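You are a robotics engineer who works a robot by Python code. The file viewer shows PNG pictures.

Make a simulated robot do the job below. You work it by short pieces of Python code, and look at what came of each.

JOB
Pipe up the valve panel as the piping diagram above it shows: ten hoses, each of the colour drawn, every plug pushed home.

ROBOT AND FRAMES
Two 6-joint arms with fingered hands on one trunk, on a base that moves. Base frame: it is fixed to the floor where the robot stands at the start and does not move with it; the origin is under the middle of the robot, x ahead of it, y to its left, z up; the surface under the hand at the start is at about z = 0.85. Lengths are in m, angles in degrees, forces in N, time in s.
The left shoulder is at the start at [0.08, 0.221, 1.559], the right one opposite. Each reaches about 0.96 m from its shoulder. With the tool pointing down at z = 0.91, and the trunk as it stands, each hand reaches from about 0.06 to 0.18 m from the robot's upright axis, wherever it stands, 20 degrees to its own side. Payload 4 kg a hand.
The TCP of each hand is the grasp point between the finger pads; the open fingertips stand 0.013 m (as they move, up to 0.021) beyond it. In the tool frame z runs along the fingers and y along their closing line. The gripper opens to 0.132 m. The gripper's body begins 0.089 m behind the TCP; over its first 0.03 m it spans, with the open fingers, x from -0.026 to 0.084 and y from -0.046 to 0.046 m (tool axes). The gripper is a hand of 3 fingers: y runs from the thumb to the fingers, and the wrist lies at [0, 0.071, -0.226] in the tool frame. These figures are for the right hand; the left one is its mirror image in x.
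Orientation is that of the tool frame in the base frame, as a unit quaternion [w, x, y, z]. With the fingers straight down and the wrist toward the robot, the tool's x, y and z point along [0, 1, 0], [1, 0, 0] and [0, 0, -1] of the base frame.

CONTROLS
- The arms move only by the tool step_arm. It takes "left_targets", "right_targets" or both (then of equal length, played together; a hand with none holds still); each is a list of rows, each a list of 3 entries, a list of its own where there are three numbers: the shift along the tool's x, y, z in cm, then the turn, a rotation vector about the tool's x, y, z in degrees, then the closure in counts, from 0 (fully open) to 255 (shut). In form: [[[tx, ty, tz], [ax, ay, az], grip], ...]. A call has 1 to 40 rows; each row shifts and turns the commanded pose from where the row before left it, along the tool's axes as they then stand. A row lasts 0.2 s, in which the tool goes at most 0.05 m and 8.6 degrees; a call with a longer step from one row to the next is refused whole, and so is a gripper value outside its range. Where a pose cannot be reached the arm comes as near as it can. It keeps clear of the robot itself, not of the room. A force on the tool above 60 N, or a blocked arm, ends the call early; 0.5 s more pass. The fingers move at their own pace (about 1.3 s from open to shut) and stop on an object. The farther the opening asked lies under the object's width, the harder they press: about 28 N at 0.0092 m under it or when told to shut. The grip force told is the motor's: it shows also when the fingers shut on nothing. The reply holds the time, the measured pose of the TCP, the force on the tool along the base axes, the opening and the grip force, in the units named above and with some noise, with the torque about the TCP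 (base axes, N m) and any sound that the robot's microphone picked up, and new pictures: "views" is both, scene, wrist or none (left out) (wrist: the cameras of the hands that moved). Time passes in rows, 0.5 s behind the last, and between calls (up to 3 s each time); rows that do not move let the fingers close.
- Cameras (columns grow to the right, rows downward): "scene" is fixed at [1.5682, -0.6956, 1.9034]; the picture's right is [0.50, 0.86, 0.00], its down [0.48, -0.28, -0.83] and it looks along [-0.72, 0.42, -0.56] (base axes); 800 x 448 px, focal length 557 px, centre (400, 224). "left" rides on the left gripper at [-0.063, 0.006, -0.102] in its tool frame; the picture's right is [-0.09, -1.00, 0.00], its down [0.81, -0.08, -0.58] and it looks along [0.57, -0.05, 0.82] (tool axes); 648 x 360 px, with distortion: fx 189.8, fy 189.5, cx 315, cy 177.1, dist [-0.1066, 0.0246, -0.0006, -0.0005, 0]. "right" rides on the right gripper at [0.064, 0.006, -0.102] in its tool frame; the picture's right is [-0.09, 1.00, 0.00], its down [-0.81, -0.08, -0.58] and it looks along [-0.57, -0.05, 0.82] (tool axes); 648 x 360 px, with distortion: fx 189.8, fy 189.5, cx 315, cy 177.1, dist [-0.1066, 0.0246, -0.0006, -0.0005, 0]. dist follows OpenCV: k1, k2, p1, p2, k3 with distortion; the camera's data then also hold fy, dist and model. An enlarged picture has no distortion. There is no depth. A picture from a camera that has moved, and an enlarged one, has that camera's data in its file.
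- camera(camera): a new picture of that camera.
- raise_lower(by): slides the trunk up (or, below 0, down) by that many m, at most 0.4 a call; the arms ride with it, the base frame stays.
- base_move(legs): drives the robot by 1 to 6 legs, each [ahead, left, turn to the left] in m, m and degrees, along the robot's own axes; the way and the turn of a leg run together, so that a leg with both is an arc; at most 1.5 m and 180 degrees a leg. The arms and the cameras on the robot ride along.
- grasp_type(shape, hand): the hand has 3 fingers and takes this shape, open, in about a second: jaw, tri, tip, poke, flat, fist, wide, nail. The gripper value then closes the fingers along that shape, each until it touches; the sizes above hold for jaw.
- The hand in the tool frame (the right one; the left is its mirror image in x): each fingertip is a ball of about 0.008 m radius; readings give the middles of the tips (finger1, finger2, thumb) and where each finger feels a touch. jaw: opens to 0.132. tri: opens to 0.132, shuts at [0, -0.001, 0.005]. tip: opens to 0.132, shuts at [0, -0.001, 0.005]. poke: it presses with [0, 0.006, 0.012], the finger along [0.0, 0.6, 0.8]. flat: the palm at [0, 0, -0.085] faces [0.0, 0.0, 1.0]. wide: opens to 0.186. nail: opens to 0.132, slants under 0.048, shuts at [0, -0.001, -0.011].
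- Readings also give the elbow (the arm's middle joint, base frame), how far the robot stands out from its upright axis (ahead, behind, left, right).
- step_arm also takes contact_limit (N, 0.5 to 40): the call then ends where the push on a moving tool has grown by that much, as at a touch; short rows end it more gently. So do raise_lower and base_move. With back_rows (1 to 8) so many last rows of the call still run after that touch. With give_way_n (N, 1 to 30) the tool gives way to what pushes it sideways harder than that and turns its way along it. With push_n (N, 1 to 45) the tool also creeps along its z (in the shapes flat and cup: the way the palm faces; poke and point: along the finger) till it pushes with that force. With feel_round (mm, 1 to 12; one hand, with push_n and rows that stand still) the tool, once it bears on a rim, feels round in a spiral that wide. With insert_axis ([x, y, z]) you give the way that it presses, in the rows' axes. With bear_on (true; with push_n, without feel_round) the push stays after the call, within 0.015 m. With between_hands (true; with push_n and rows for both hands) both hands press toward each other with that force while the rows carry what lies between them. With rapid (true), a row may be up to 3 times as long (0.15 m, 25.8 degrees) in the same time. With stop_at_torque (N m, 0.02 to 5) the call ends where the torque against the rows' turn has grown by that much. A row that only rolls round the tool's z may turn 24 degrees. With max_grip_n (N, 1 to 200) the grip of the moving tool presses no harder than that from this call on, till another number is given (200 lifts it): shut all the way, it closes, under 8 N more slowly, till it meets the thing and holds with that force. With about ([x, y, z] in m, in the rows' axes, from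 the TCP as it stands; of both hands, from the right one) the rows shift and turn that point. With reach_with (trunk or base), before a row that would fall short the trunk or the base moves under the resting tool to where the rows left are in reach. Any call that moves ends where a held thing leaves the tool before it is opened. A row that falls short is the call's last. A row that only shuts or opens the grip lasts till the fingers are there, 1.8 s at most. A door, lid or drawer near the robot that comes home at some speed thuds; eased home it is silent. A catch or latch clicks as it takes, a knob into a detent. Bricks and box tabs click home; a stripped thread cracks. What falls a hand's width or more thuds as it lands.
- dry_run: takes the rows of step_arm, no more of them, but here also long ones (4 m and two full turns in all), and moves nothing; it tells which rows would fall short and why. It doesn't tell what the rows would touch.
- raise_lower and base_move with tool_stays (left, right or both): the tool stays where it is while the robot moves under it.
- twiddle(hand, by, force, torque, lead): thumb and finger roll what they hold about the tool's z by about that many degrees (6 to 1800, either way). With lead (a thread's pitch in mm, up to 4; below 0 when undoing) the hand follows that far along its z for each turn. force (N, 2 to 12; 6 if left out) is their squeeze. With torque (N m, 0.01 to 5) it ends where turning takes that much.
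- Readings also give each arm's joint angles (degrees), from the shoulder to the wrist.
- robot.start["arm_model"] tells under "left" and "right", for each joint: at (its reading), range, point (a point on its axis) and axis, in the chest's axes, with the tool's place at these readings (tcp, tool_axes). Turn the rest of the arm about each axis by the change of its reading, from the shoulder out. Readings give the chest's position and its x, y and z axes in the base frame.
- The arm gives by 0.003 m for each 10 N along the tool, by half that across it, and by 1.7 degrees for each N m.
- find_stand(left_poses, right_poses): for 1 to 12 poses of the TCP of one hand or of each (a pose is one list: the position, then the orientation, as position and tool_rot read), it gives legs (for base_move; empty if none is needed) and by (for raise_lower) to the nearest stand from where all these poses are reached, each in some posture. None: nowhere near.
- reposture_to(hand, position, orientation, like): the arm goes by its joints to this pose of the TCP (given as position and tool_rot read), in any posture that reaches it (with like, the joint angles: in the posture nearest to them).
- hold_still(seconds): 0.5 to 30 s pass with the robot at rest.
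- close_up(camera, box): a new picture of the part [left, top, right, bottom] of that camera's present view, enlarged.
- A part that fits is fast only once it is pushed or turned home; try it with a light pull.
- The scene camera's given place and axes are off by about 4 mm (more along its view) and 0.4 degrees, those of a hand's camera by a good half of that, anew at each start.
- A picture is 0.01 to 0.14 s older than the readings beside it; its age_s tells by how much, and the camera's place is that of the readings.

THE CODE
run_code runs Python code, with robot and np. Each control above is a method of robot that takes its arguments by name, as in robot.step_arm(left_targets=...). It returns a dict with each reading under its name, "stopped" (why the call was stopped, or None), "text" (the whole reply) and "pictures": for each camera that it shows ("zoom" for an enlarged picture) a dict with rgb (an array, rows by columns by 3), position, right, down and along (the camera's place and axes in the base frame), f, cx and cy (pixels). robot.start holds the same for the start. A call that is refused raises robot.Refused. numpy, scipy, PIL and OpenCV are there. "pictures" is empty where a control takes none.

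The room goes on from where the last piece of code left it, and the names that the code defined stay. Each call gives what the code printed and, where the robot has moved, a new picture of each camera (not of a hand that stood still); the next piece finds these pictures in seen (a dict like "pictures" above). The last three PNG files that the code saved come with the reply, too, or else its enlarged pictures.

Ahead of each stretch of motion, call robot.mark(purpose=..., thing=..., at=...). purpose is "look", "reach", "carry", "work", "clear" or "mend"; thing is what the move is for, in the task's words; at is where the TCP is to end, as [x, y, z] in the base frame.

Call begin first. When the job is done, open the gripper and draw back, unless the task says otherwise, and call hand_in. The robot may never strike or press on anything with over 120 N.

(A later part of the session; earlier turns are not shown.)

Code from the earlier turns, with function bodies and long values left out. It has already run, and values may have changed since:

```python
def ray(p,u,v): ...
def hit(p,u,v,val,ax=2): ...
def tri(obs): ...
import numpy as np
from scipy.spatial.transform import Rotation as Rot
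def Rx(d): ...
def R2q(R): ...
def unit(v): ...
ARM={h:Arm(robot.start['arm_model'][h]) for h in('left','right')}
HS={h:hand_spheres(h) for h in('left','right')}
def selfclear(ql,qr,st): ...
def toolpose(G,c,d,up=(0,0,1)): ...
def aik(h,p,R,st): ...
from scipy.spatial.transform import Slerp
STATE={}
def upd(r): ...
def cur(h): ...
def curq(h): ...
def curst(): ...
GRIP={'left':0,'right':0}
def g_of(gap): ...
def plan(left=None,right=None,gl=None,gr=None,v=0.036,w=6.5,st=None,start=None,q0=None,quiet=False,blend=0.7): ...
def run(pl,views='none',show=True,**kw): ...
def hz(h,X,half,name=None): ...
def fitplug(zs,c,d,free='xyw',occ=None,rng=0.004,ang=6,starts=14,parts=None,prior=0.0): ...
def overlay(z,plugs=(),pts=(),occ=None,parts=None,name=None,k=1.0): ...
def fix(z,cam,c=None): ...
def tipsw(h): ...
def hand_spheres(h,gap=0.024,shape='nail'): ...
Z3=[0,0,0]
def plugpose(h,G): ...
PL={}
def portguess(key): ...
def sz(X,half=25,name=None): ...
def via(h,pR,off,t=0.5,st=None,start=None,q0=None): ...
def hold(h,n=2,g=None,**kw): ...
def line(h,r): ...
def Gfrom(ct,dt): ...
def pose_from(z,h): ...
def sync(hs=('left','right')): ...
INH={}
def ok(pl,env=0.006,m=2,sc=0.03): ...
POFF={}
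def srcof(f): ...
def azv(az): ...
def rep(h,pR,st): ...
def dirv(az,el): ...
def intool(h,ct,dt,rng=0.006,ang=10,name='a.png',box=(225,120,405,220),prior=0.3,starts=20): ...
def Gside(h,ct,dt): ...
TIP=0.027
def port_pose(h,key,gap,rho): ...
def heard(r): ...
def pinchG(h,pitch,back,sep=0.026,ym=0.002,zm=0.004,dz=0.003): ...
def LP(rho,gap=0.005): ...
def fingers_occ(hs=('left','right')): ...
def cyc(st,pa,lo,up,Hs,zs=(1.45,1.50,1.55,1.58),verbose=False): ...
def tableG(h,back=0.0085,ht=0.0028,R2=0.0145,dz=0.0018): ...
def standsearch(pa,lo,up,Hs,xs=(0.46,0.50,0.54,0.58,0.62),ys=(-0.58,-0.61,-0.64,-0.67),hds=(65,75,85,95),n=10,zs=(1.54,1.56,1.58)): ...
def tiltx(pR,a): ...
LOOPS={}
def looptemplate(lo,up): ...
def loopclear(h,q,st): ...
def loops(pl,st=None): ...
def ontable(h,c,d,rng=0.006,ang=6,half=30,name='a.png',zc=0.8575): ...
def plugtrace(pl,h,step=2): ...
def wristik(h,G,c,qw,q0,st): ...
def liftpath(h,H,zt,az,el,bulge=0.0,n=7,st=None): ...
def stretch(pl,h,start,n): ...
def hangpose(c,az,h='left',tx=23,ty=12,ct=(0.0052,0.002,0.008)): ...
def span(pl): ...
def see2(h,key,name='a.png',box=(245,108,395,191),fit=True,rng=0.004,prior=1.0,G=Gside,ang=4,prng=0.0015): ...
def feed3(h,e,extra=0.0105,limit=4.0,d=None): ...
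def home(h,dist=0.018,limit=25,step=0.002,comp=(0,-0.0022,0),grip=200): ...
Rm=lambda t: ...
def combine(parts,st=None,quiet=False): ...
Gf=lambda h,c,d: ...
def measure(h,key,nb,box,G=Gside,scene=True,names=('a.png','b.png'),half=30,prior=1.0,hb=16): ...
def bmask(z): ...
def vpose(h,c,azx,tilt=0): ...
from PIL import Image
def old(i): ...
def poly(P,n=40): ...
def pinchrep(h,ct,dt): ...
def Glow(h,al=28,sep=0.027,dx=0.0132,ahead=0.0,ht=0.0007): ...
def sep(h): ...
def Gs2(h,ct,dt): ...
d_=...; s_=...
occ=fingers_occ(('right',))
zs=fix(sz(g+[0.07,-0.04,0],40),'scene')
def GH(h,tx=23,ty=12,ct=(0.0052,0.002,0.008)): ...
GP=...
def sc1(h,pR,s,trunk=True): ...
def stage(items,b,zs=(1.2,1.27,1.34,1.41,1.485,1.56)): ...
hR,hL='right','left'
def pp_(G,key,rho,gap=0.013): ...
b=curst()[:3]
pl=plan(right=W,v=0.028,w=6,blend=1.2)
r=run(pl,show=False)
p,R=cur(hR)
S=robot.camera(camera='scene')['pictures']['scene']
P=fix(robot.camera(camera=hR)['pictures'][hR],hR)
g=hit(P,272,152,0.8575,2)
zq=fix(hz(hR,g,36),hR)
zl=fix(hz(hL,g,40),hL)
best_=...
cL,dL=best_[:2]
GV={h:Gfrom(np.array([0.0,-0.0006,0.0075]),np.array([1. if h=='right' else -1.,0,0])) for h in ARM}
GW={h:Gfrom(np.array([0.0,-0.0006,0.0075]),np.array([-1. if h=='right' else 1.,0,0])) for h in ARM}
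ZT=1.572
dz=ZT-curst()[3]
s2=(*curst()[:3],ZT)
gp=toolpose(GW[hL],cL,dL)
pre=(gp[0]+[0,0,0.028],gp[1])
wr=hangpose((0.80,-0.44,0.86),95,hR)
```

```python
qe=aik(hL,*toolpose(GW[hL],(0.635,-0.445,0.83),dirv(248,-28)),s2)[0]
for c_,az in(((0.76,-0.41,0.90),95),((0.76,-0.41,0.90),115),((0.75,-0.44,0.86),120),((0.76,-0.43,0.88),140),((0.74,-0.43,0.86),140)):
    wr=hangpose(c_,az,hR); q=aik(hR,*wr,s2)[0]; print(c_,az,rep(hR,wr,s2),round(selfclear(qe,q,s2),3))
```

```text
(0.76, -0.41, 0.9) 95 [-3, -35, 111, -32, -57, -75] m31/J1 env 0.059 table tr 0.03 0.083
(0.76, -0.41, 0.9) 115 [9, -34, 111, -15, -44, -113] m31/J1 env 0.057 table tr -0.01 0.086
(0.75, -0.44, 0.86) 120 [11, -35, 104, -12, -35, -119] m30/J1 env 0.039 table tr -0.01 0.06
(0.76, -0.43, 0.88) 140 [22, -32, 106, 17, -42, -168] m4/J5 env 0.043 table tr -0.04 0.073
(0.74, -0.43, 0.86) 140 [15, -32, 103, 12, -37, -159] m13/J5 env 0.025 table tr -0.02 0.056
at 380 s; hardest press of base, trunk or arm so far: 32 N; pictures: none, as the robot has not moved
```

```python
robot.mark(purpose='mend',thing='fallen plug of the blue hose for OPENER',at=gp[0].tolist())
r=upd(robot.raise_lower(by=dz)); sync(); st=curst(); print(st)
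wr=hangpose((0.75,-0.41,0.90),86,hR); HS[hR]=hand_spheres(hR,0.04,'jaw')
plR=plan(right=[via(hR,wr,(0,-0.02,0.02)),(*wr,'j')],gr=g_of(0.04),v=0.04,w=7.5)
pre=tiltx((gp[0]+[0,0,0.03],gp[1]),-3); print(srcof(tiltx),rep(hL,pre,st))
plL=plan(left=[via(hL,pre,(0,-0.02,0.03)),(*pre,'j')],gl=g_of(0.022),v=0.04,w=7.5)
pl=combine({hR:(plR,0),hL:(plL,2)}); loops(pl); print([np.round(p_,3).tolist() for p_,_ in pl['poses'][hL][::2]])
```

```text
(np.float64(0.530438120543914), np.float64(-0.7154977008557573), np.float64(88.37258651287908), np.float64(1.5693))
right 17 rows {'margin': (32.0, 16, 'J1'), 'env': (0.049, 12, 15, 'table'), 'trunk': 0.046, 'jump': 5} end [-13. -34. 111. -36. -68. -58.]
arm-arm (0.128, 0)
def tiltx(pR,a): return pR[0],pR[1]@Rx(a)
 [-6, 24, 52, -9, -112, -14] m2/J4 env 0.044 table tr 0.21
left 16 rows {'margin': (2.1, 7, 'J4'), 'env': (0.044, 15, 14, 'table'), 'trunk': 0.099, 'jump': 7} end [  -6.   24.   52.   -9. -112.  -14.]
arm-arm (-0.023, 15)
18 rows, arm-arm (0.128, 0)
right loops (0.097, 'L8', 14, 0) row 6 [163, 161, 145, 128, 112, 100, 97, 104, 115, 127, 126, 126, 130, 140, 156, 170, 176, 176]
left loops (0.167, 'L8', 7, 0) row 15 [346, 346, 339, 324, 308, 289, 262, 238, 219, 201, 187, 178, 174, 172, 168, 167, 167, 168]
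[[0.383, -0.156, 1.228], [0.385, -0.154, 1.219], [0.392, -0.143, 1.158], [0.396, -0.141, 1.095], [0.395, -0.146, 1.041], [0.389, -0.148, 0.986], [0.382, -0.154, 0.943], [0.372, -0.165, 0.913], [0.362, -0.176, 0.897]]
at 383 s; hardest press of base, trunk or arm so far: 32 N; pictures: scene, right, left
```

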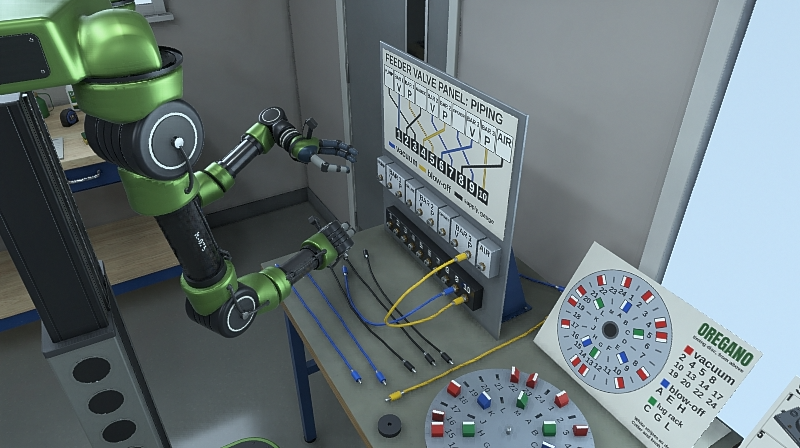

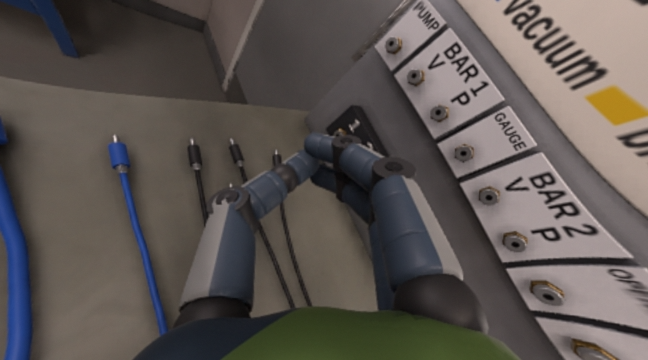

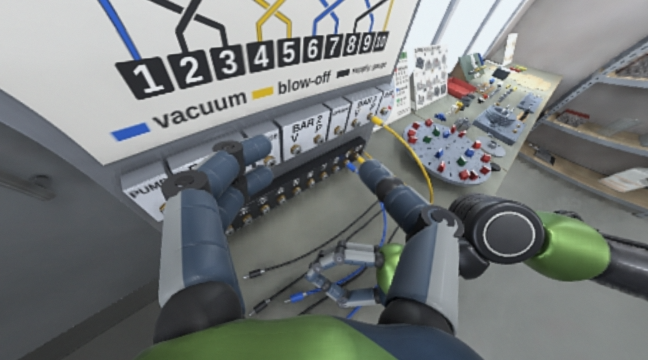

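```python
ok(pl,m=1.5); r=run(pl,show=False); line(hL,r); sync()
c2,d2=ontable(hL,cL,dL,half=30,name='a.png'); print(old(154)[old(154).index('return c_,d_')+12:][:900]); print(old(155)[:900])
```

```text
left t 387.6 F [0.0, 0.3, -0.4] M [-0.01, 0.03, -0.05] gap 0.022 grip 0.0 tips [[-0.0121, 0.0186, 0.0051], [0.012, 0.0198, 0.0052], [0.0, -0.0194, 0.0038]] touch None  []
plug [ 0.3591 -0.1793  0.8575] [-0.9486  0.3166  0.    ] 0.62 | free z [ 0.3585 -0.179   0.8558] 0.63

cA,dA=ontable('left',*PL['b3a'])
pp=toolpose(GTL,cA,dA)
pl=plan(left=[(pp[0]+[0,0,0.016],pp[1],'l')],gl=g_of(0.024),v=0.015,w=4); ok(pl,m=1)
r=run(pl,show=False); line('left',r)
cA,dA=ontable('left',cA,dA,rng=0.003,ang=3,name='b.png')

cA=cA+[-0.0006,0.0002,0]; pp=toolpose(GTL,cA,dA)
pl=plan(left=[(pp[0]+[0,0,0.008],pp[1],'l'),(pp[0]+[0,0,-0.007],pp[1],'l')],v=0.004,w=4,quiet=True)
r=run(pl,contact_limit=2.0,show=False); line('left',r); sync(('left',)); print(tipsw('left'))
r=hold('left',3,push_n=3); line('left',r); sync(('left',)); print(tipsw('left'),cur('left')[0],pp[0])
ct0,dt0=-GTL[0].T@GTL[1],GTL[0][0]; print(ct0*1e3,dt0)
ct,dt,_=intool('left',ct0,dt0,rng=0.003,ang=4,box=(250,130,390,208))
at 388 s; hardest press of base, trunk or arm so far: 32 N; pictures: scene, right, left, a.png
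```

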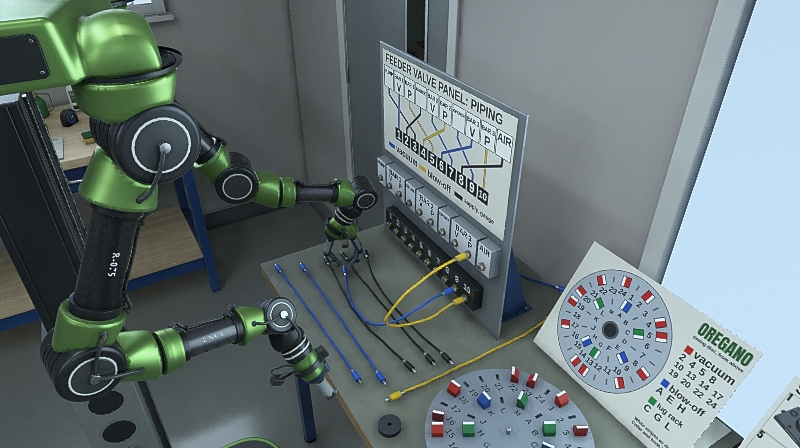

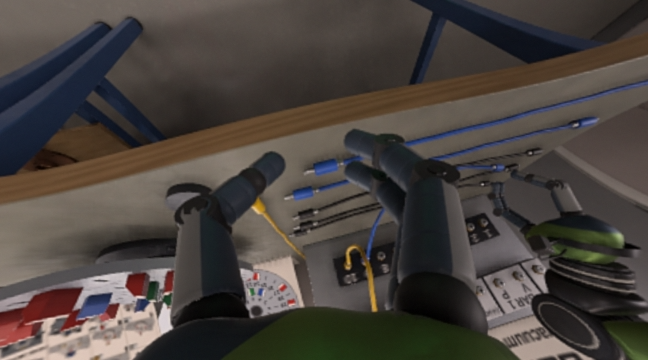

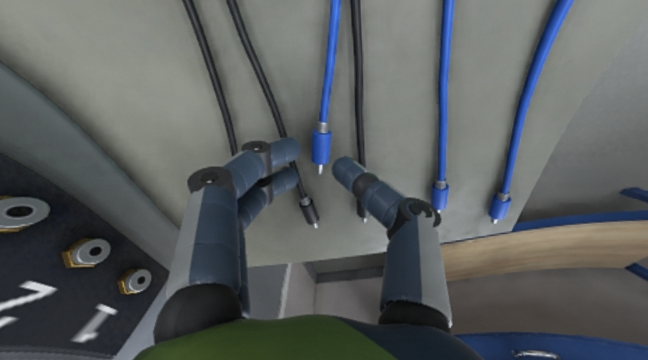

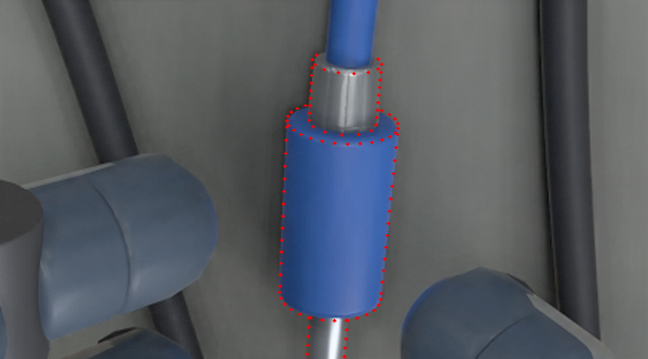

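```python
def vpick(h,G,c,d,gap=0.018,name='a.png'):
    gp=toolpose(G,c,d)
    pl=plan(**{h:[(gp[0]+[0,0,0.012],gp[1],'l'),(gp[0]+[0,0,-0.006],gp[1],'l')]},**{'g'+h[0]:g_of(gap)},v=0.005,w=3,quiet=True); assert pl['rep'][h]['margin'][0]>0.5,pl['rep']
    r=run(pl,contact_limit=2.0,show=False); line(h,r); sync((h,)); print(tipsw(h)[:,2],'tcp off',((cur(h)[0]-gp[0])*1e3).round(1))
    return intool(h,-G[0].T@G[1],G[0].T[:,0],rng=0.003,ang=6,box=(250,120,390,198),name=name)
ct,dt,_=vpick(hL,GW[hL],c2,d2)
```

```text
left t 390.0 F [0.5, -0.5, 0.4] M [-0.02, 0.0, 0.0] gap 0.0167 grip 0.1 tips [[-0.012, 0.0169, 0.0045], [0.0123, 0.0161, 0.0048], [0.0004, -0.0173, 0.0039]] touch [None, None, [0.001, -0.0192, 0.0144]] stopped in row 9 (left hand): the force on the tool changed by as much []
[0.8607 0.8604 0.8612] tcp off [-1.9  0.3  0.2]
left in tool [ 0.2 -1.   8.2] dir [ 1.     0.006 -0.014] score 0.71
at 390 s; hardest press of base, trunk or arm so far: 32 N; pictures: scene, left, a.png
```

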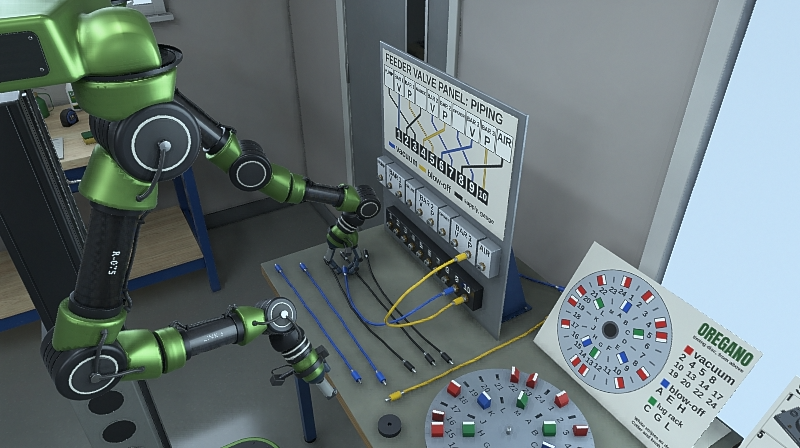

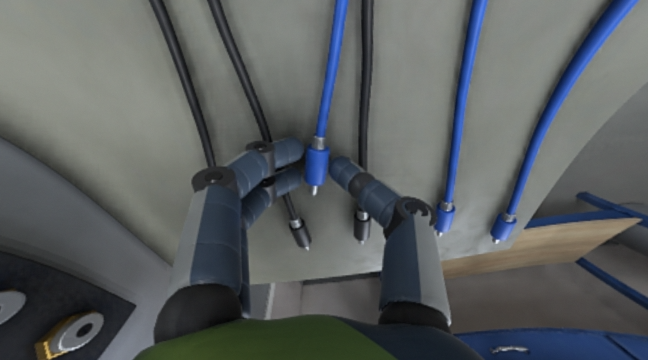

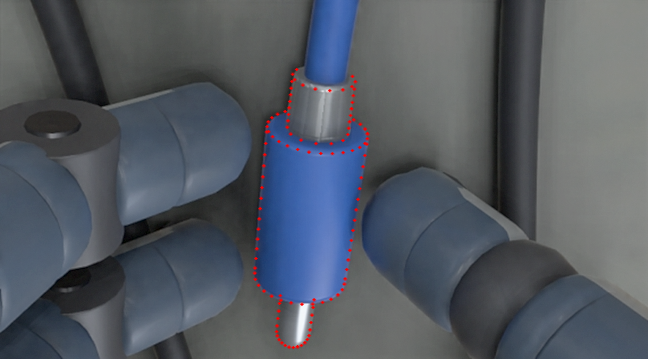

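```python
r=hold(hL,3,push_n=3); r=hold(hL,1,255,push_n=3,max_grip_n=9); line(hL,r); sync((hL,)); p,R=cur(hL)
robot.mark(purpose='mend',thing='blue hose plug, hung over the front edge for a firm grip',at=[0.64,-0.44,0.83])
pl=plan(left=[(p+[0.002,-0.006,0.025],R@Rx(-2),'l')],v=0.008,w=2,quiet=True); ok(pl,m=0.5,env=-0.01)
r=run(pl,show=False); line(hL,r); sync((hL,))
ct,dt,_=intool(hL,ct,dt,rng=0.003,ang=8,box=(250,120,390,198),name='a.png'); pinchrep(hL,ct,dt)
INH[hL]=Gfrom(ct,dt); HS[hL]=hand_spheres(hL,0.011,'jaw'); st=curst(); c0=plugpose(hL,INH[hL])[0]
def arcpath(h,path,ts,end,st=None,bump=0):
    st=st or curst(); q0=curq(h); q1=aik(h,*end,st)[0]; W=[]; q=q0
    for c,t in zip(path,ts):
        qw=(q0+(q1-q0)*t)[3:]; qw[1]+=bump*np.sin(np.pi*t**0.6); q,pR=wristik(h,INH[h],np.array(c),qw,q,st); W.append((*pR,'l'))
    return W
cE=np.array([0.638,-0.437,0.828]); eL=toolpose(INH[hL],cE,dirv(252,-32)); print(rep(hL,eL,st))
pl=plan(left=arcpath(hL,[(0.385,-0.245,0.895),(0.44,-0.32,0.90),(0.52,-0.385,0.895),(0.59,-0.427,0.875),cE],(0.15,0.38,0.62,0.85,1),eL),v=0.03,w=6.5,blend=1.2); loops(pl); plugtrace(pl,hL,2)
```

```text
left t 392.1 F [-0.3, 0.1, -0.7] M [0.03, 0.06, -0.01] gap 0.0117 grip 9.1 tips [[-0.0122, 0.0131, 0.0048], [0.0126, 0.0132, 0.005], [-0.0001, -0.0143, 0.0035]] touch [[-0.0117, 0.007, 0.0047], [0.011, 0.0078, 0.0031], [0.0002, -0.008, 0.0052]]  []
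left t 393.7 F [0.6, 0.5, 0.4] M [-0.02, 0.0, 0.02] gap 0.0111 grip 8.6 tips [[-0.0122, 0.0131, 0.0048], [0.0126, 0.0132, 0.005], [0.0001, -0.0139, 0.0044]] touch [[-0.0113, 0.0065, 0.005], [0.0108, 0.007, 0.0046], [-0.0003, -0.0071, 0.0037]]  []
left in tool [ 1.1 -0.8  9. ] dir [ 0.999  0.006 -0.045] score 0.6
f1 axial -13.0 radial [-0.3 14.  -4.8] 14.8
f2 axial 11.7 radial [-0.2 14.  -3.5] 14.4
th axial -0.9 radial [ -0.1 -13.1  -4.7] 13.9
[-66, -15, 80, 20, -15, 110] m41/J0 env 0.041 table tr 0.07
left 22 rows {'margin': (3.1, 0, 'J4'), 'env': (0.04, 19, 7, 'table'), 'trunk': 0.04, 'jump': 10} end [-66. -15.  80.  21. -15. 108.]
arm-arm (0.062, 21)
left loops (0.142, 'L8', 7, 0) row 7 [166, 161, 156, 153, 150, 146, 143, 142, 145, 148, 154, 163, 172, 180, 187, 194, 202, 208, 213, 218, 223, 225]
[ 0.36  -0.187  0.882] d [-0.95  0.31  0.05]
[ 0.37  -0.21   0.887] d [-0.97  0.24  0.09]
[ 0.382 -0.237  0.893] d [-0.98  0.15  0.11]
[ 0.406 -0.273  0.897] d [-1.    0.02  0.06]
[ 0.439 -0.315  0.899] d [-0.99 -0.1  -0.06]
[ 0.48  -0.352  0.897] d [-0.95 -0.21 -0.23]
[ 0.521 -0.384  0.893] d [-0.87 -0.31 -0.39]
[ 0.553 -0.405  0.886] d [-0.75 -0.44 -0.5 ]
[ 0.583 -0.422  0.876] d [-0.6  -0.56 -0.57]
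[ 0.611 -0.431  0.855] d [-0.44 -0.69 -0.58]
[ 0.635 -0.436  0.831] d [-0.29 -0.79 -0.54]
at 394 s; hardest press of base, trunk or arm so far: 32 N; pictures: scene, left, a.png
```

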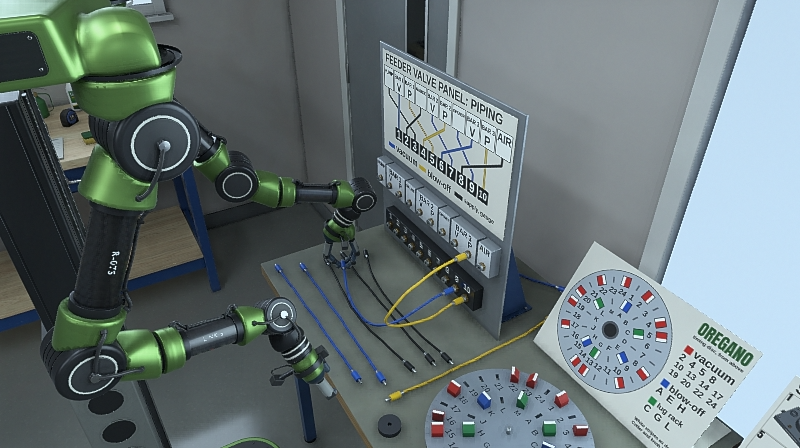

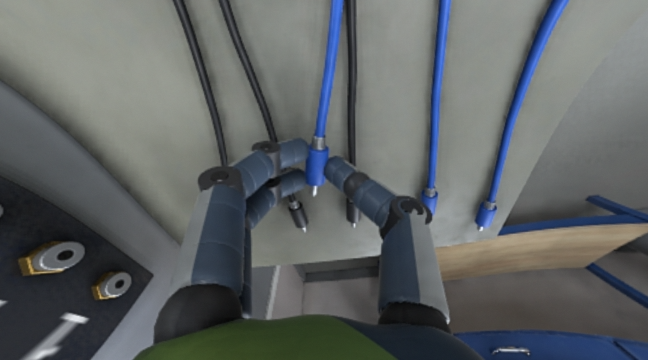

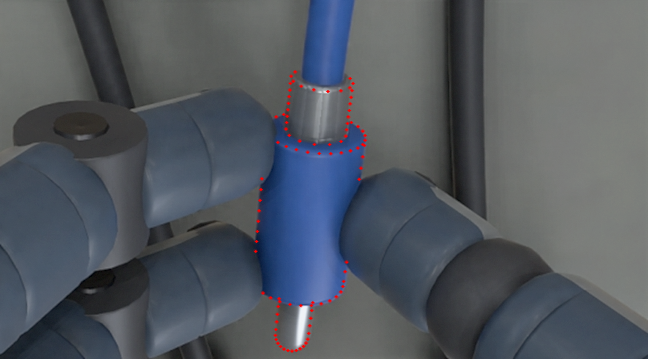

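```python
cE=np.array([0.638,-0.445,0.82]); eL=toolpose(INH[hL],cE,dirv(250,-30))
pl=plan(left=arcpath(hL,[(0.385,-0.245,0.895),(0.44,-0.32,0.90),(0.52,-0.387,0.895),(0.59,-0.432,0.872),cE],(0.15,0.38,0.62,0.85,1),eL),v=0.03,w=6.5,blend=1.2); ok(pl,m=1.5)
r=run(pl,show=False); line(hL,r); sync(); p,R=cur(hL)
z=sz(p+[0,0.12,0.03],70,'a.png')
```

```text
left 21 rows {'margin': (3.1, 0, 'J4'), 'env': (0.04, 0, 14, 'table'), 'trunk': 0.039, 'jump': 10} end [-65. -15.  79.  30. -17. 100.]
arm-arm (0.06, 20)
left t 397.9 F [0.0, 0.4, 0.1] M [-0.03, -0.04, 0.0] gap 0.0002 grip 6.2 tips [[-0.0119, 0.0051, 0.0048], [0.0122, 0.0058, 0.0053], [-0.0007, -0.0068, 0.0045]] touch None stopped in row 19 (left hand): the held thing left the tool; the comma []
at 400 s; hardest press of base, trunk or arm so far: 32 N; pictures: scene, left, a.png
```

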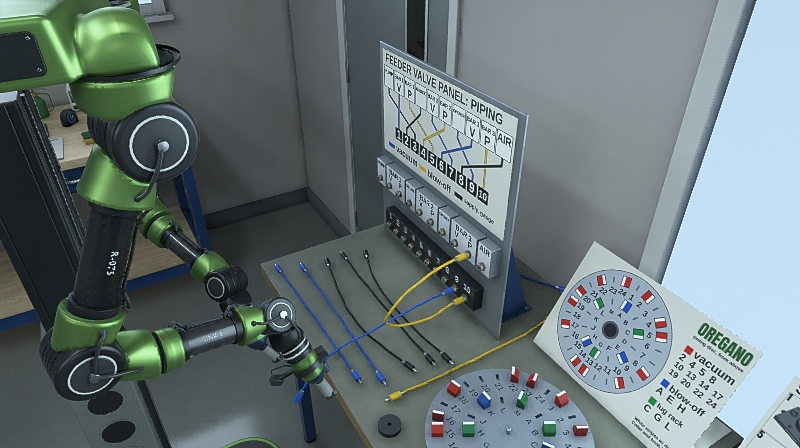

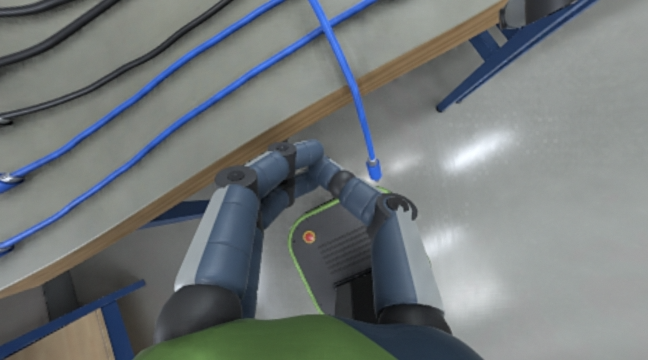

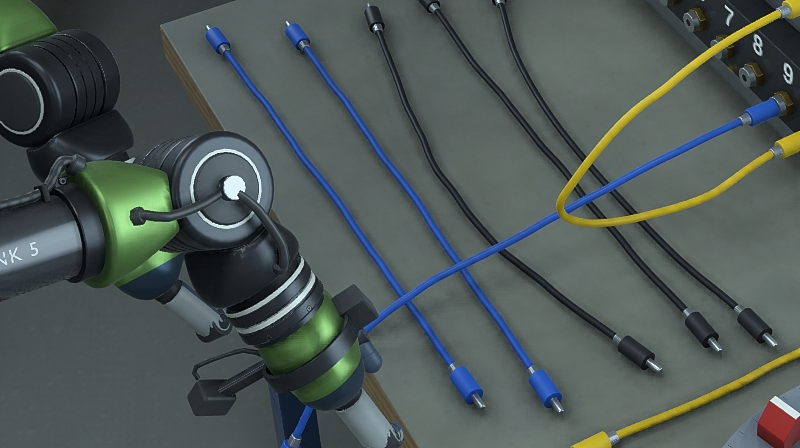

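```python
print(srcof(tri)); sync()
PL_=fix(robot.camera(camera=hL)['pictures'][hL],hL); PS_=fix(robot.camera(camera='scene')['pictures']['scene'],'scene')
def tri2(obs):
    A=np.zeros((3,3));B=np.zeros(3)
    for P,u,v in obs:
        d=unit(ray(P,u,v)); M=np.eye(3)-np.outer(d,d); A+=M; B+=M@P['position']
    return np.linalg.solve(A,B)
g=tri2([(PL_,375,172),(PS_,300,392)]); print(g)
zl=fix(hz(hL,g,36),hL); zq=fix(hz(hR,g,36),hR); zs=fix(sz(g,16),'scene'); occ=fingers_occ((hL,hR))
c_,d_,s_=fitplug([zl,zq,zs],g,unit((0,-0.3,-1)),'xyzwp',occ=occ,rng=0.008,ang=15,starts=40); print(c_,d_,s_)
for z_,n_ in((zq,'a.png'),(zl,'b.png'),(zs,'c.png')): overlay(z_,[(c_,d_)],occ=occ,name=n_)
```

```text
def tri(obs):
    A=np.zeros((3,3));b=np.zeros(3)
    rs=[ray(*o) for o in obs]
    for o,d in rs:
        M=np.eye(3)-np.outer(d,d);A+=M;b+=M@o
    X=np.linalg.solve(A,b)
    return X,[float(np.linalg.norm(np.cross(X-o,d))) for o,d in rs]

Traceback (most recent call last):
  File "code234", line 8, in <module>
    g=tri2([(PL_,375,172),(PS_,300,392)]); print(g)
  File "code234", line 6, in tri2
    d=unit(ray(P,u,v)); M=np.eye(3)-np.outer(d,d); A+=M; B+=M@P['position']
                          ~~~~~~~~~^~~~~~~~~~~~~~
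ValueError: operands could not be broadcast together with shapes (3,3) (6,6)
at 403 s; hardest press of base, trunk or arm so far: 32 N; pictures: none, as the robot has not moved
```

```python
PL_=fix(robot.camera(camera=hL)['pictures'][hL],hL); PS_=fix(robot.camera(camera='scene')['pictures']['scene'],'scene')
g,e_=tri([(PL_,375,172),(PS_,300,392)]); print(g,e_)
zl=fix(hz(hL,g,36),hL); zq=fix(hz(hR,g,36),hR); zs=fix(sz(g,16),'scene'); occ=fingers_occ((hL,hR))
c_,d_,s_=fitplug([zl,zq,zs],g,unit((0,-0.3,-1)),'xyzwp',occ=occ,rng=0.008,ang=15,starts=40); print(c_,d_,s_)
for z_,n_ in((zq,'a.png'),(zl,'b.png'),(zs,'c.png')): overlay(z_,[(c_,d_)],occ=occ,name=n_)
```

```text
[ 0.645  -0.4497  0.7775] [0.004695463985307205, 0.004695463985307083]
[ 0.644  -0.4509  0.7647] [-0.0378 -0.5497 -0.8345] 0.47985093924265837
at 409 s; hardest press of base, trunk or arm so far: 32 N; pictures: a.png, b.png, c.png
```

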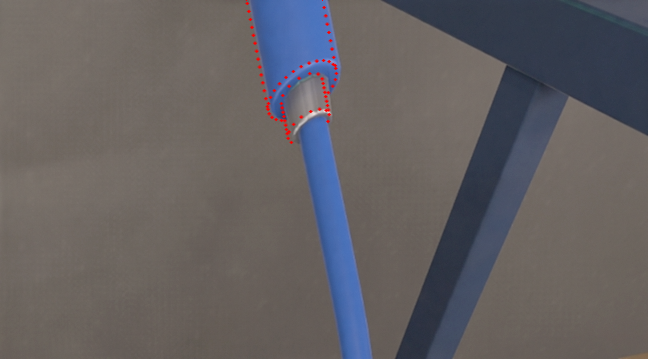

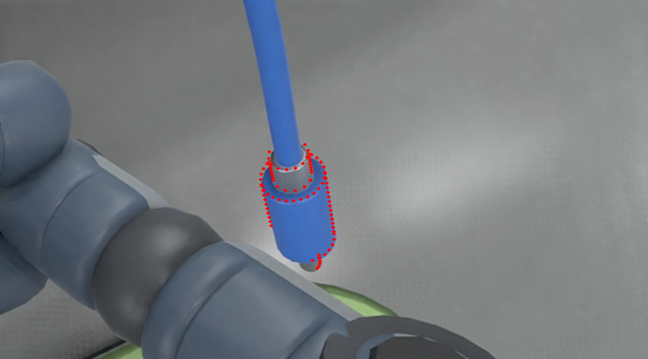

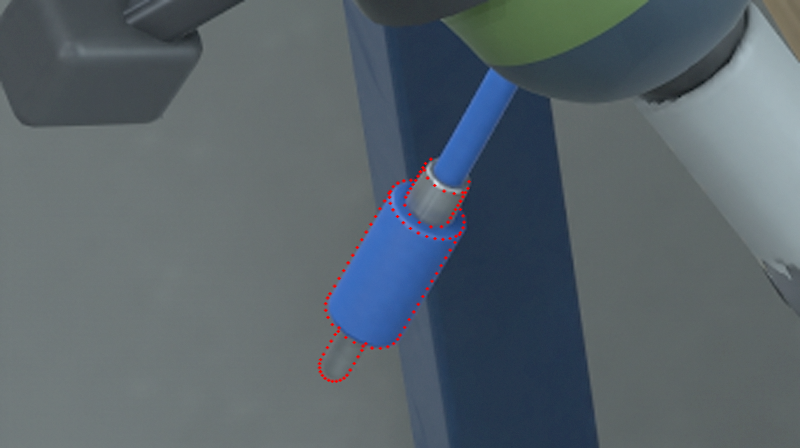

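```python
cH,dH=c_,d_; st=curst(); HS[hR]=hand_spheres(hR,0.04,'jaw'); HS[hL]=hand_spheres(hL,0.03,'jaw')
gp=toolpose(GH(hR),cH,dH,(0,-1,0.6)); pre=(gp[0]+0.036*gp[1][:,0]-0.022*gp[1][:,2],gp[1]); print(rep(hR,gp,st),rep(hR,pre,st))
LOOPS['L8']=poly([cH+0.027*dH,cH,cH-0.05*dH,(0.647,-0.385,0.853),(0.65,-0.3,0.865),(0.66,-0.12,0.915),(0.665,-0.01,0.934)],80)
wl=hangpose((0.36,-0.43,0.96),85,hL); print(rep(hL,wl,st)); p,R=cur(hL)
plL=plan(left=[(p+[-0.03,0,0.04],R,'l'),(*wl,'j')],gl=g_of(0.04),v=0.04,w=8)
plR=plan(right=[((cur(hR)[0]+pre[0])/2+[0.02,-0.025,0.015],Slerp([0,1],Rot.from_matrix([cur(hR)[1],pre[1]]))(0.5).as_matrix(),'l'),(*pre,'l')],gr=g_of(0.036),v=0.03,w=6)
pl=combine({hL:(plL,0),hR:(plR,7)}); loops(pl)
```

```text
[-28, -8, 70, -19, -84, -60] m30/J4 env 0.017 table tr 0.05 [-30, -14, 81, -18, -89, -60] m25/J4 env 0.055 table tr 0.05
[-25, -40, 124, -35, -77, -57] m23/J2 env 0.121 table tr 0.09
left 24 rows {'margin': (23.3, 23, 'J2'), 'env': (0.05, 0, 7, 'table'), 'trunk': 0.084, 'jump': 7} end [-25. -40. 124. -35. -77. -57.]
arm-arm (0.097, 0)
right 9 rows {'margin': (25.9, 8, 'J4'), 'env': (0.055, 8, 5, 'table'), 'trunk': 0.054, 'jump': 7} end [-30. -14.  81. -18. -89. -60.]
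arm-arm (-0.016, 8)
24 rows, arm-arm (0.091, 14)
left loops (0.058, 'L8', 14, 34) row 0 [58, 78, 91, 96, 101, 108, 116, 123, 132, 140, 148, 157, 166, 175, 184, 189, 195, 203, 213, 227, 243, 263, 279, 284]
right loops (0.023, 'L8', 0, 20) row 14 [91, 91, 91, 91, 91, 91, 91, 87, 79, 74, 69, 56, 38, 26, 23, 23, 23, 23, 23, 23, 23, 23, 23, 23]
at 409 s; hardest press of base, trunk or arm so far: 32 N; pictures: none, as the robot has not moved
```

```python
ok(pl); robot.mark(purpose='reach',thing='blue hose, plug hanging over the front edge',at=gp[0].tolist())
r=run(pl,show=False); line(hR,r); sync()
def locate(h,c,d,rng=0.005,ang=6,scene=True,names=('a.png','b.png'),half=34):
    zraw=hz(h,np.array(c),half); p,R=pose_from(zraw,h); STATE[h+'_position']=p.tolist(); STATE[h+'_tool_rot']=R2q(R).tolist(); zq=fix(zraw,h); occ=fingers_occ((h,))
    c1,d1,s1=fitplug([zq],np.array(c),unit(d),'xyzwp',occ=occ,rng=rng,ang=ang,starts=25,prior=0.3); print('hand ',c1.round(4),d1.round(3),round(s1,2))
    if scene:
        zs=fix(sz(c1,16),'scene'); c2,d2,s2=fitplug([zq,zs],c1,d1,'xyzwp',occ=occ,rng=0.004,ang=4,starts=25); print('joint',c2.round(4),d2.round(3),round(s2,2)); overlay(zs,[(c2,d2)],occ=occ,name=names[1])
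    else: c2,d2=c1,d1
    overlay(zq,[(c2,d2)],occ=occ,name=names[0]); return (c1,d1),(c2,d2)
A1,A2=locate(hR,cH,dH)
```

```text
right t 415.2 F [0.2, -0.1, 0.8] M [0.01, 0.02, 0.0] gap 0.0362 grip 0.0 tips [[0.0122, 0.0256, 0.0055], [-0.0127, 0.0252, 0.005], [-0.0005, -0.027, 0.0043]] touch None  []
hand  [ 0.6429 -0.4508  0.7648] [-0.03  -0.546 -0.837] 0.7
joint [ 0.6424 -0.4495  0.7624] [-0.03  -0.583 -0.812] 0.46
at 415 s; hardest press of base, trunk or arm so far: 32 N; pictures: scene, right, left, b.png, a.png
```

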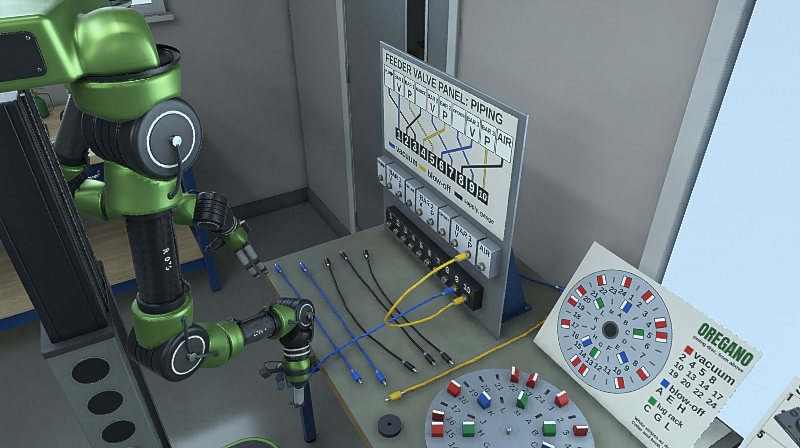

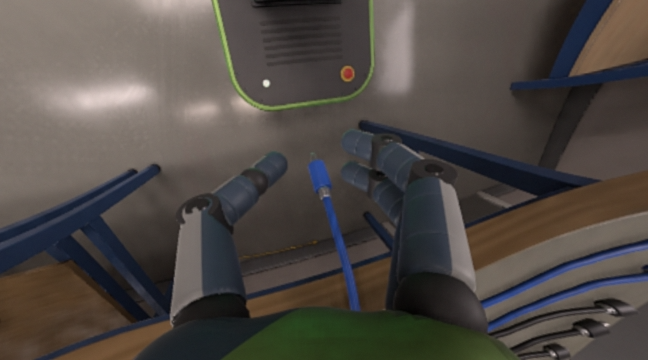

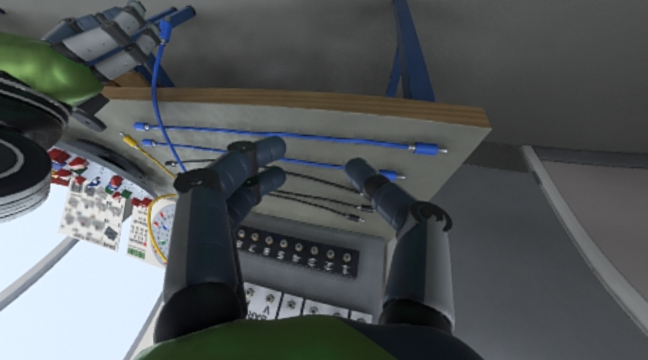

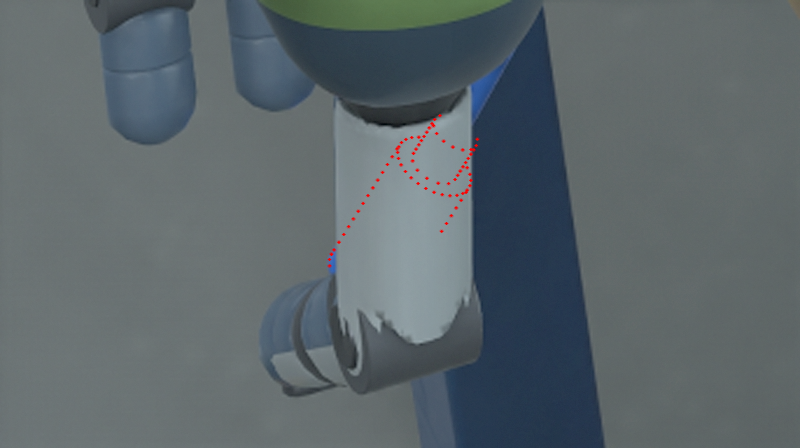

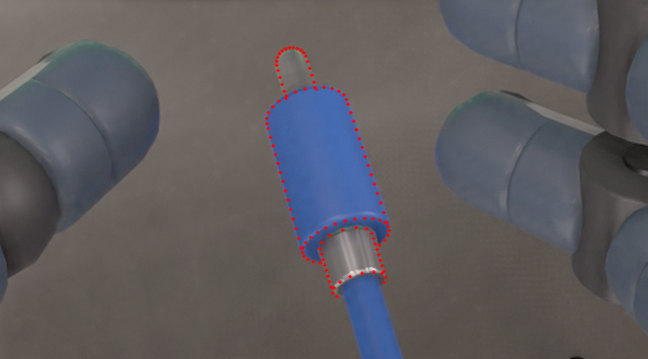

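```python
ZY=fix(robot.close_up(camera=hR,box=[225,215,345,282])['pictures']['zoom'],hR); Image.fromarray((255*(ZY['rgb']/255.)**0.6).astype(np.uint8)).save('c.png')
zl=fix(hz(hL,A1[0],30),hL); zq=fix(hz(hR,A1[0],34),hR); occ=fingers_occ((hR,hL))
c2,d2,s2=fitplug([zq,zl],A1[0],A1[1],'xyzwp',occ=occ,rng=0.003,ang=3,starts=20); print(c2,d2,s2)
gp=toolpose(GH(hR),A1[0],A1[1],(0,-1,0.6))
pl=plan(right=[(gp[0]+0.012*gp[1][:,0]-0.002*gp[1][:,2],gp[1],'l'),(gp[0],gp[1],'l')],gr=g_of(0.03),v=0.012,w=3); ok(pl)
r=run(pl,show=False); line(hR,r); sync((hR,)); p,R=cur(hR)
ctR,dtR,_=intool(hR,R.T@(A1[0]-p),R.T@A1[1],rng=0.004,ang=5,box=(240,115,400,204)); pinchrep(hR,ctR,dtR)
```

```text
[ 0.6431 -0.4505  0.7654] [-0.0217 -0.5404 -0.8412] 0.594303676988546
right 6 rows {'margin': (26.2, 0, 'J4'), 'env': (0.018, 5, 6, 'table'), 'trunk': 0.048, 'jump': 3} end [-28.  -8.  70. -19. -84. -60.]
arm-arm (0.183, 3)
right t 416.7 F [-0.4, -0.2, -1.0] M [0.0, -0.02, 0.0] gap 0.0297 grip 0.0 tips [[0.0124, 0.0223, 0.0045], [-0.0118, 0.0222, 0.0046], [-0.0001, -0.0244, 0.004]] touch None  []
right in tool [5.7 1.1 7.5] dir [ 0.386 -0.181  0.905] score 0.72
f1 axial -3.9 radial [ 8.2 20.4  0.6] 22.0
f2 axial -13.2 radial [-12.4  18.7   9. ] 24.2
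th axial -0.8 radial [ -5.5 -25.7  -2.8] 26.4
at 417 s; hardest press of base, trunk or arm so far: 32 N; pictures: scene, right, c.png, a.png
```

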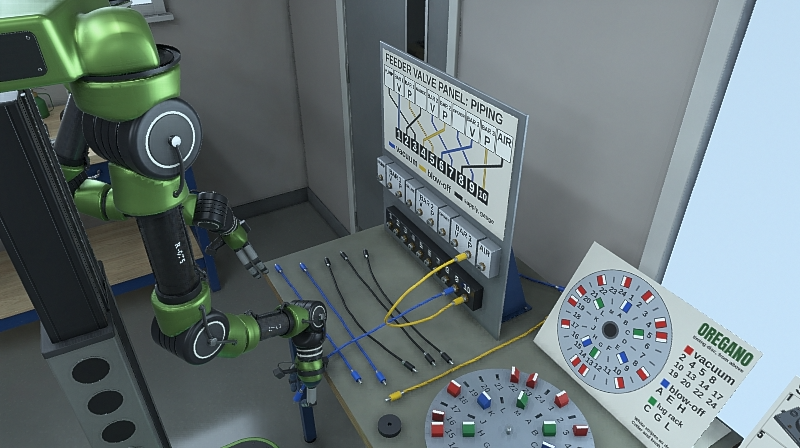

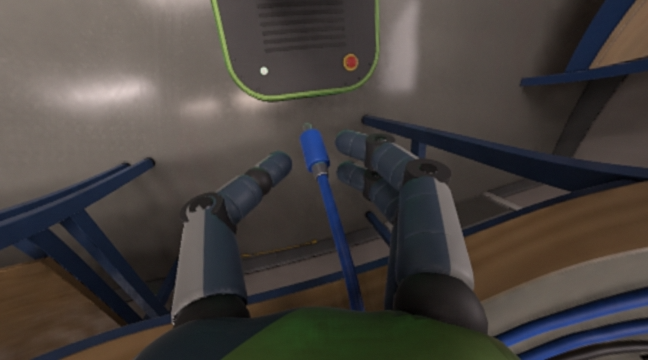

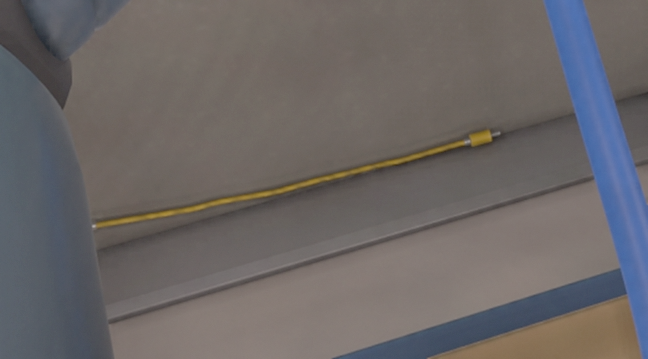

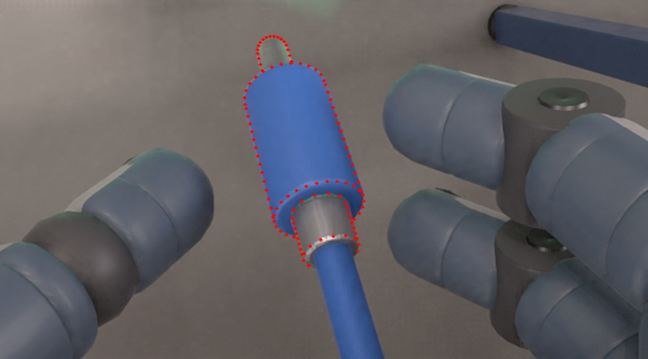

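```python
print('y3 near plug',hit(ZY,482,138,0.0075,2),'hose',hit(ZY,330,178,0.003,2),hit(ZY,95,226,0.003,2))
GRIP[hR]=255
r=upd(robot.step_arm(right_targets=[[[0.1,-0.09,0],Z3,g_of(0.02)],[Z3,Z3,255]],max_grip_n=15)); line(hR,r); print(sep(hR))
ctR,dtR,_=intool(hR,(0.0045,0.003,0.008),(0.33,-0.27,0.9),rng=0.003,ang=8,box=(245,115,385,193)); pinchrep(hR,ctR,dtR)
INH[hR]=Gside(hR,ctR,dtR); HS[hR]=hand_spheres(hR,0.008,'jaw'); sync((hR,)); st=curst()
for rho in(60,75,90,105): 
    pR=port_pose(hR,'U6',-0.014,rho); print(rho,rep(hR,pR,st),rep(hR,port_pose(hR,'U6',0.024,rho),st))
```

```text
y3 near plug [0.5906 0.339  0.0075] hose [0.7843 0.3374 0.003 ] [1.059  0.3084 0.003 ]
right t 418.3 F [0.0, 0.7, 0.8] M [-0.01, 0.04, 0.01] gap 0.0044 grip 15.0 tips [[0.0111, 0.012, 0.0064], [-0.0109, 0.0027, 0.0033], [-0.0003, -0.011, 0.0037]] touch [[0.0084, 0.0068, 0.0052], [-0.0054, 0.0052, -0.0032], [0.0032, -0.0064, 0.0041]]  []
(np.float64(17.3), np.float64(25.8))
right in tool [4.8 1.7 6.5] dir [ 0.247 -0.291  0.924] score 0.69
f1 axial -1.5 radial [6.7 9.8 1.3] 12.0
f2 axial -7.1 radial [-13.9  -1.1   3.4] 14.4
th axial -0.1 radial [ -5.1 -12.8  -2.7] 14.0
60 [-30, 12, 64, -59, -30, 102] m62/J2 env 0.017 U6 tr 0.12 [-32, 7, 72, -59, -33, 102] m69/J2 env 0.054 U6 tr 0.09
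75 [-30, 14, 60, -69, -35, 98] m57/J2 env 0.017 U6 tr 0.12 [-33, 8, 68, -67, -38, 97] m65/J2 env 0.054 U6 tr 0.09
90 [-30, 15, 55, -78, -40, 94] m53/J2 env 0.017 U6 tr 0.13 [-33, 9, 64, -75, -43, 91] m61/J2 env 0.054 U6 tr 0.10
105 [-30, 16, 51, -87, -45, 89] m48/J2 env 0.016 U6 tr 0.14 [-32, 10, 60, -83, -48, 86] m57/J2 env 0.054 U6 tr 0.10
at 418 s; hardest press of base, trunk or arm so far: 32 N; pictures: scene, right, a.png
```

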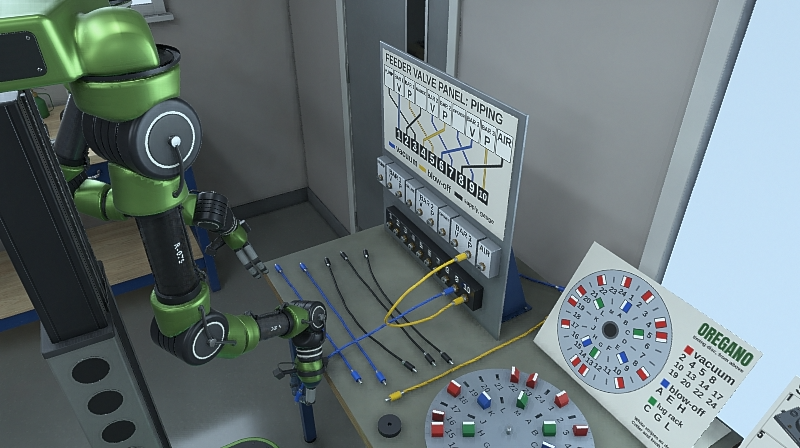

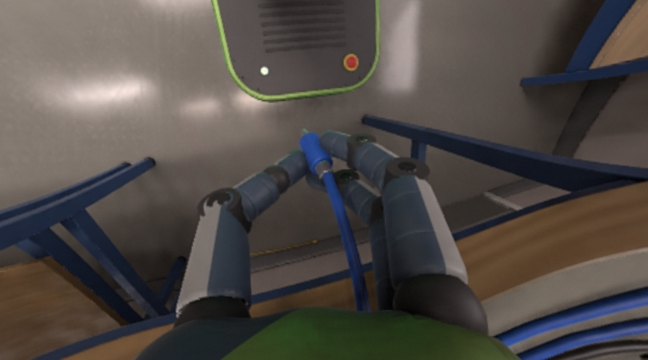

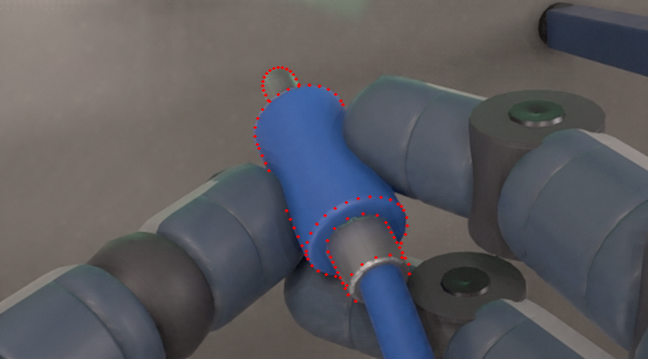

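```python
PL['y3a']=(hit(ZY,482,138,0.0075,2),np.array([-1.,0,0]))
del LOOPS['L8']; POFF['U6']=np.zeros(3); tR=port_pose(hR,'U6',0.024,65); c0=plugpose(hR,INH[hR])[0]; cT=portguess('U6')-[0,TIP+0.024,0]
def arcpath(h,path,ts,end,st=None,t7=None):
    st=st or curst(); q0=curq(h); q1=aik(h,*end,st)[0]; W=[]; q=q0
    for i,(c,t) in enumerate(zip(path,ts)):
        qw=(q0+(q1-q0)*t)[3:]
        if t7 is not None: qw[2]=q0[5]+(q1[5]-q0[5])*t7[i]
        q,pR=wristik(h,INH[h],np.array(c),qw,q,st); W.append((*pR,'l'))
    return W
def trace(pl,h,step=2):
    sg=1 if h=='right' else -1
    for i in list(range(0,pl['n'],step))+[pl['n']-1]:
        p_,R_=pl['poses'][h][i]; F=R_@INH[h][0].T; c=p_-F@INH[h][1]; print(i,c.round(3),'d',F[:,0].round(2),'hose side',(-sg*R_[:,0]).round(2),np.round(pl['QQ'][h][i]).astype(int).tolist())
pl=plan(right=arcpath(hR,[(0.638,-0.445,0.84),(0.622,-0.40,0.925),(0.603,-0.30,1.0),(0.593,-0.17,1.055),cT],(0.1,0.28,0.52,0.8,1),tR,t7=(0.12,0.36,0.63,0.87,1)),v=0.036,w=8,blend=1.2); loops(pl); trace(pl,hR,3)
```

```text
right 23 rows {'margin': (30.7, 0, 'J4'), 'env': (0.021, 0, 6, 'table'), 'trunk': 0.047, 'jump': 10} end [-32.   7.  71. -61. -34. 100.]
arm-arm (0.136, 18)
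right loops (0.083, 'L9', 0, 37) row 21 [161, 176, 195, 211, 218, 205, 195, 185, 175, 162, 150, 138, 128, 118, 108, 103, 100, 95, 91, 87, 84, 83, 83]
0 [ 0.644 -0.448  0.772] d [ 0.06 -0.39 -0.92] hose side [ 0.02  0.99 -0.15] [-28, -9, 73, -19, -84, -59]
3 [ 0.637 -0.442  0.838] d [-0.05 -0.06 -1.  ] hose side [0.13 0.97 0.19] [-35, -25, 97, -22, -79, -41]
6 [ 0.626 -0.413  0.9  ] d [-0.18  0.27 -0.94] hose side [0.38 0.82 0.43] [-43, -32, 108, -27, -72, -15]
9 [ 0.615 -0.367  0.949] d [-0.27  0.54 -0.8 ] hose side [0.65 0.58 0.49] [-46, -33, 109, -32, -65, 10]
12 [ 0.605 -0.311  0.991] d [-0.28  0.76 -0.59] hose side [0.87 0.3  0.38] [-47, -29, 106, -39, -59, 35]
15 [ 0.598 -0.24   1.025] d [-0.23  0.91 -0.36] hose side [0.99 0.04 0.14] [-43, -21, 99, -45, -50, 56]
18 [ 0.594 -0.159  1.055] d [-0.12  0.98 -0.14] hose side [ 0.97 -0.16 -0.16] [-38, -9, 88, -52, -43, 79]
21 [ 0.595 -0.065  1.073] d [-0.01  1.   -0.01] hose side [ 0.89 -0.24 -0.39] [-33, 6, 72, -60, -35, 98]
22 [ 0.595 -0.056  1.074] d [-0.  1.  0.] hose side [ 0.88 -0.25 -0.41] [-32, 7, 71, -61, -34, 100]
at 418 s; hardest press of base, trunk or arm so far: 32 N; pictures: none, as the robot has not moved
```

```python
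pl=plan(right=arcpath(hR,[(0.638,-0.434,0.84),(0.622,-0.385,0.925),(0.603,-0.29,1.0),(0.593,-0.165,1.055),cT],(0.1,0.28,0.52,0.8,1),tR,t7=(0.12,0.36,0.63,0.87,1)),v=0.036,w=8,blend=1.2); ok(pl)
robot.mark(purpose='carry',thing='blue hose plug to OPENER',at=port_pose(hR,'U6',-0.014,65)[0].tolist())
r=run(pl,show=False); line(hR,r); print(sep(hR)); sync((hR,))
e,e2=measure(hR,'U6',['U7','U9'],(240,95,400,192))
```

```text
right 23 rows {'margin': (30.7, 0, 'J4'), 'env': (0.02, 0, 6, 'table'), 'trunk': 0.047, 'jump': 9} end [-32.   7.  71. -61. -34. 100.]
arm-arm (0.136, 18)
right t 424.3 F [-0.3, -0.1, -0.3] M [-0.01, 0.04, 0.0] gap 0.0045 grip 14.8 tips [[0.0123, 0.0108, 0.0064], [-0.012, 0.0006, 0.0025], [-0.0003, -0.011, 0.0037]] touch [[0.0094, 0.007, 0.0047], [-0.0042, 0.0032, -0.0031], [0.0031, -0.006, 0.0049]]  []
(np.float64(16.5), np.float64(25.3))
[('U6', [1.5, 0.6], np.float64(0.76))]
right panel shift mm [ 1.1 -0.7  0.7] rot mrad [ 0. -0. -0.] sd [4.2 6.9 0.5] rms 0.0
hand : in tool [4.7 1.4 6.9] [ 0.229 -0.295  0.928] 0.74 port [ 1.  -0.7  0.7] 0.73 hole-tip [ 1.3 25.3  1.5] dir [ 0.4 -0.7]
joint: in tool [5.  1.5 6.2] [ 0.228 -0.294  0.928] 0.65 scene port 0.81 hole-tip [ 1.7 25.9  1.4] dir [ 0.5 -0.6]
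at 424 s; hardest press of base, trunk or arm so far: 32 N; pictures: scene, right, b.png, a.png
```

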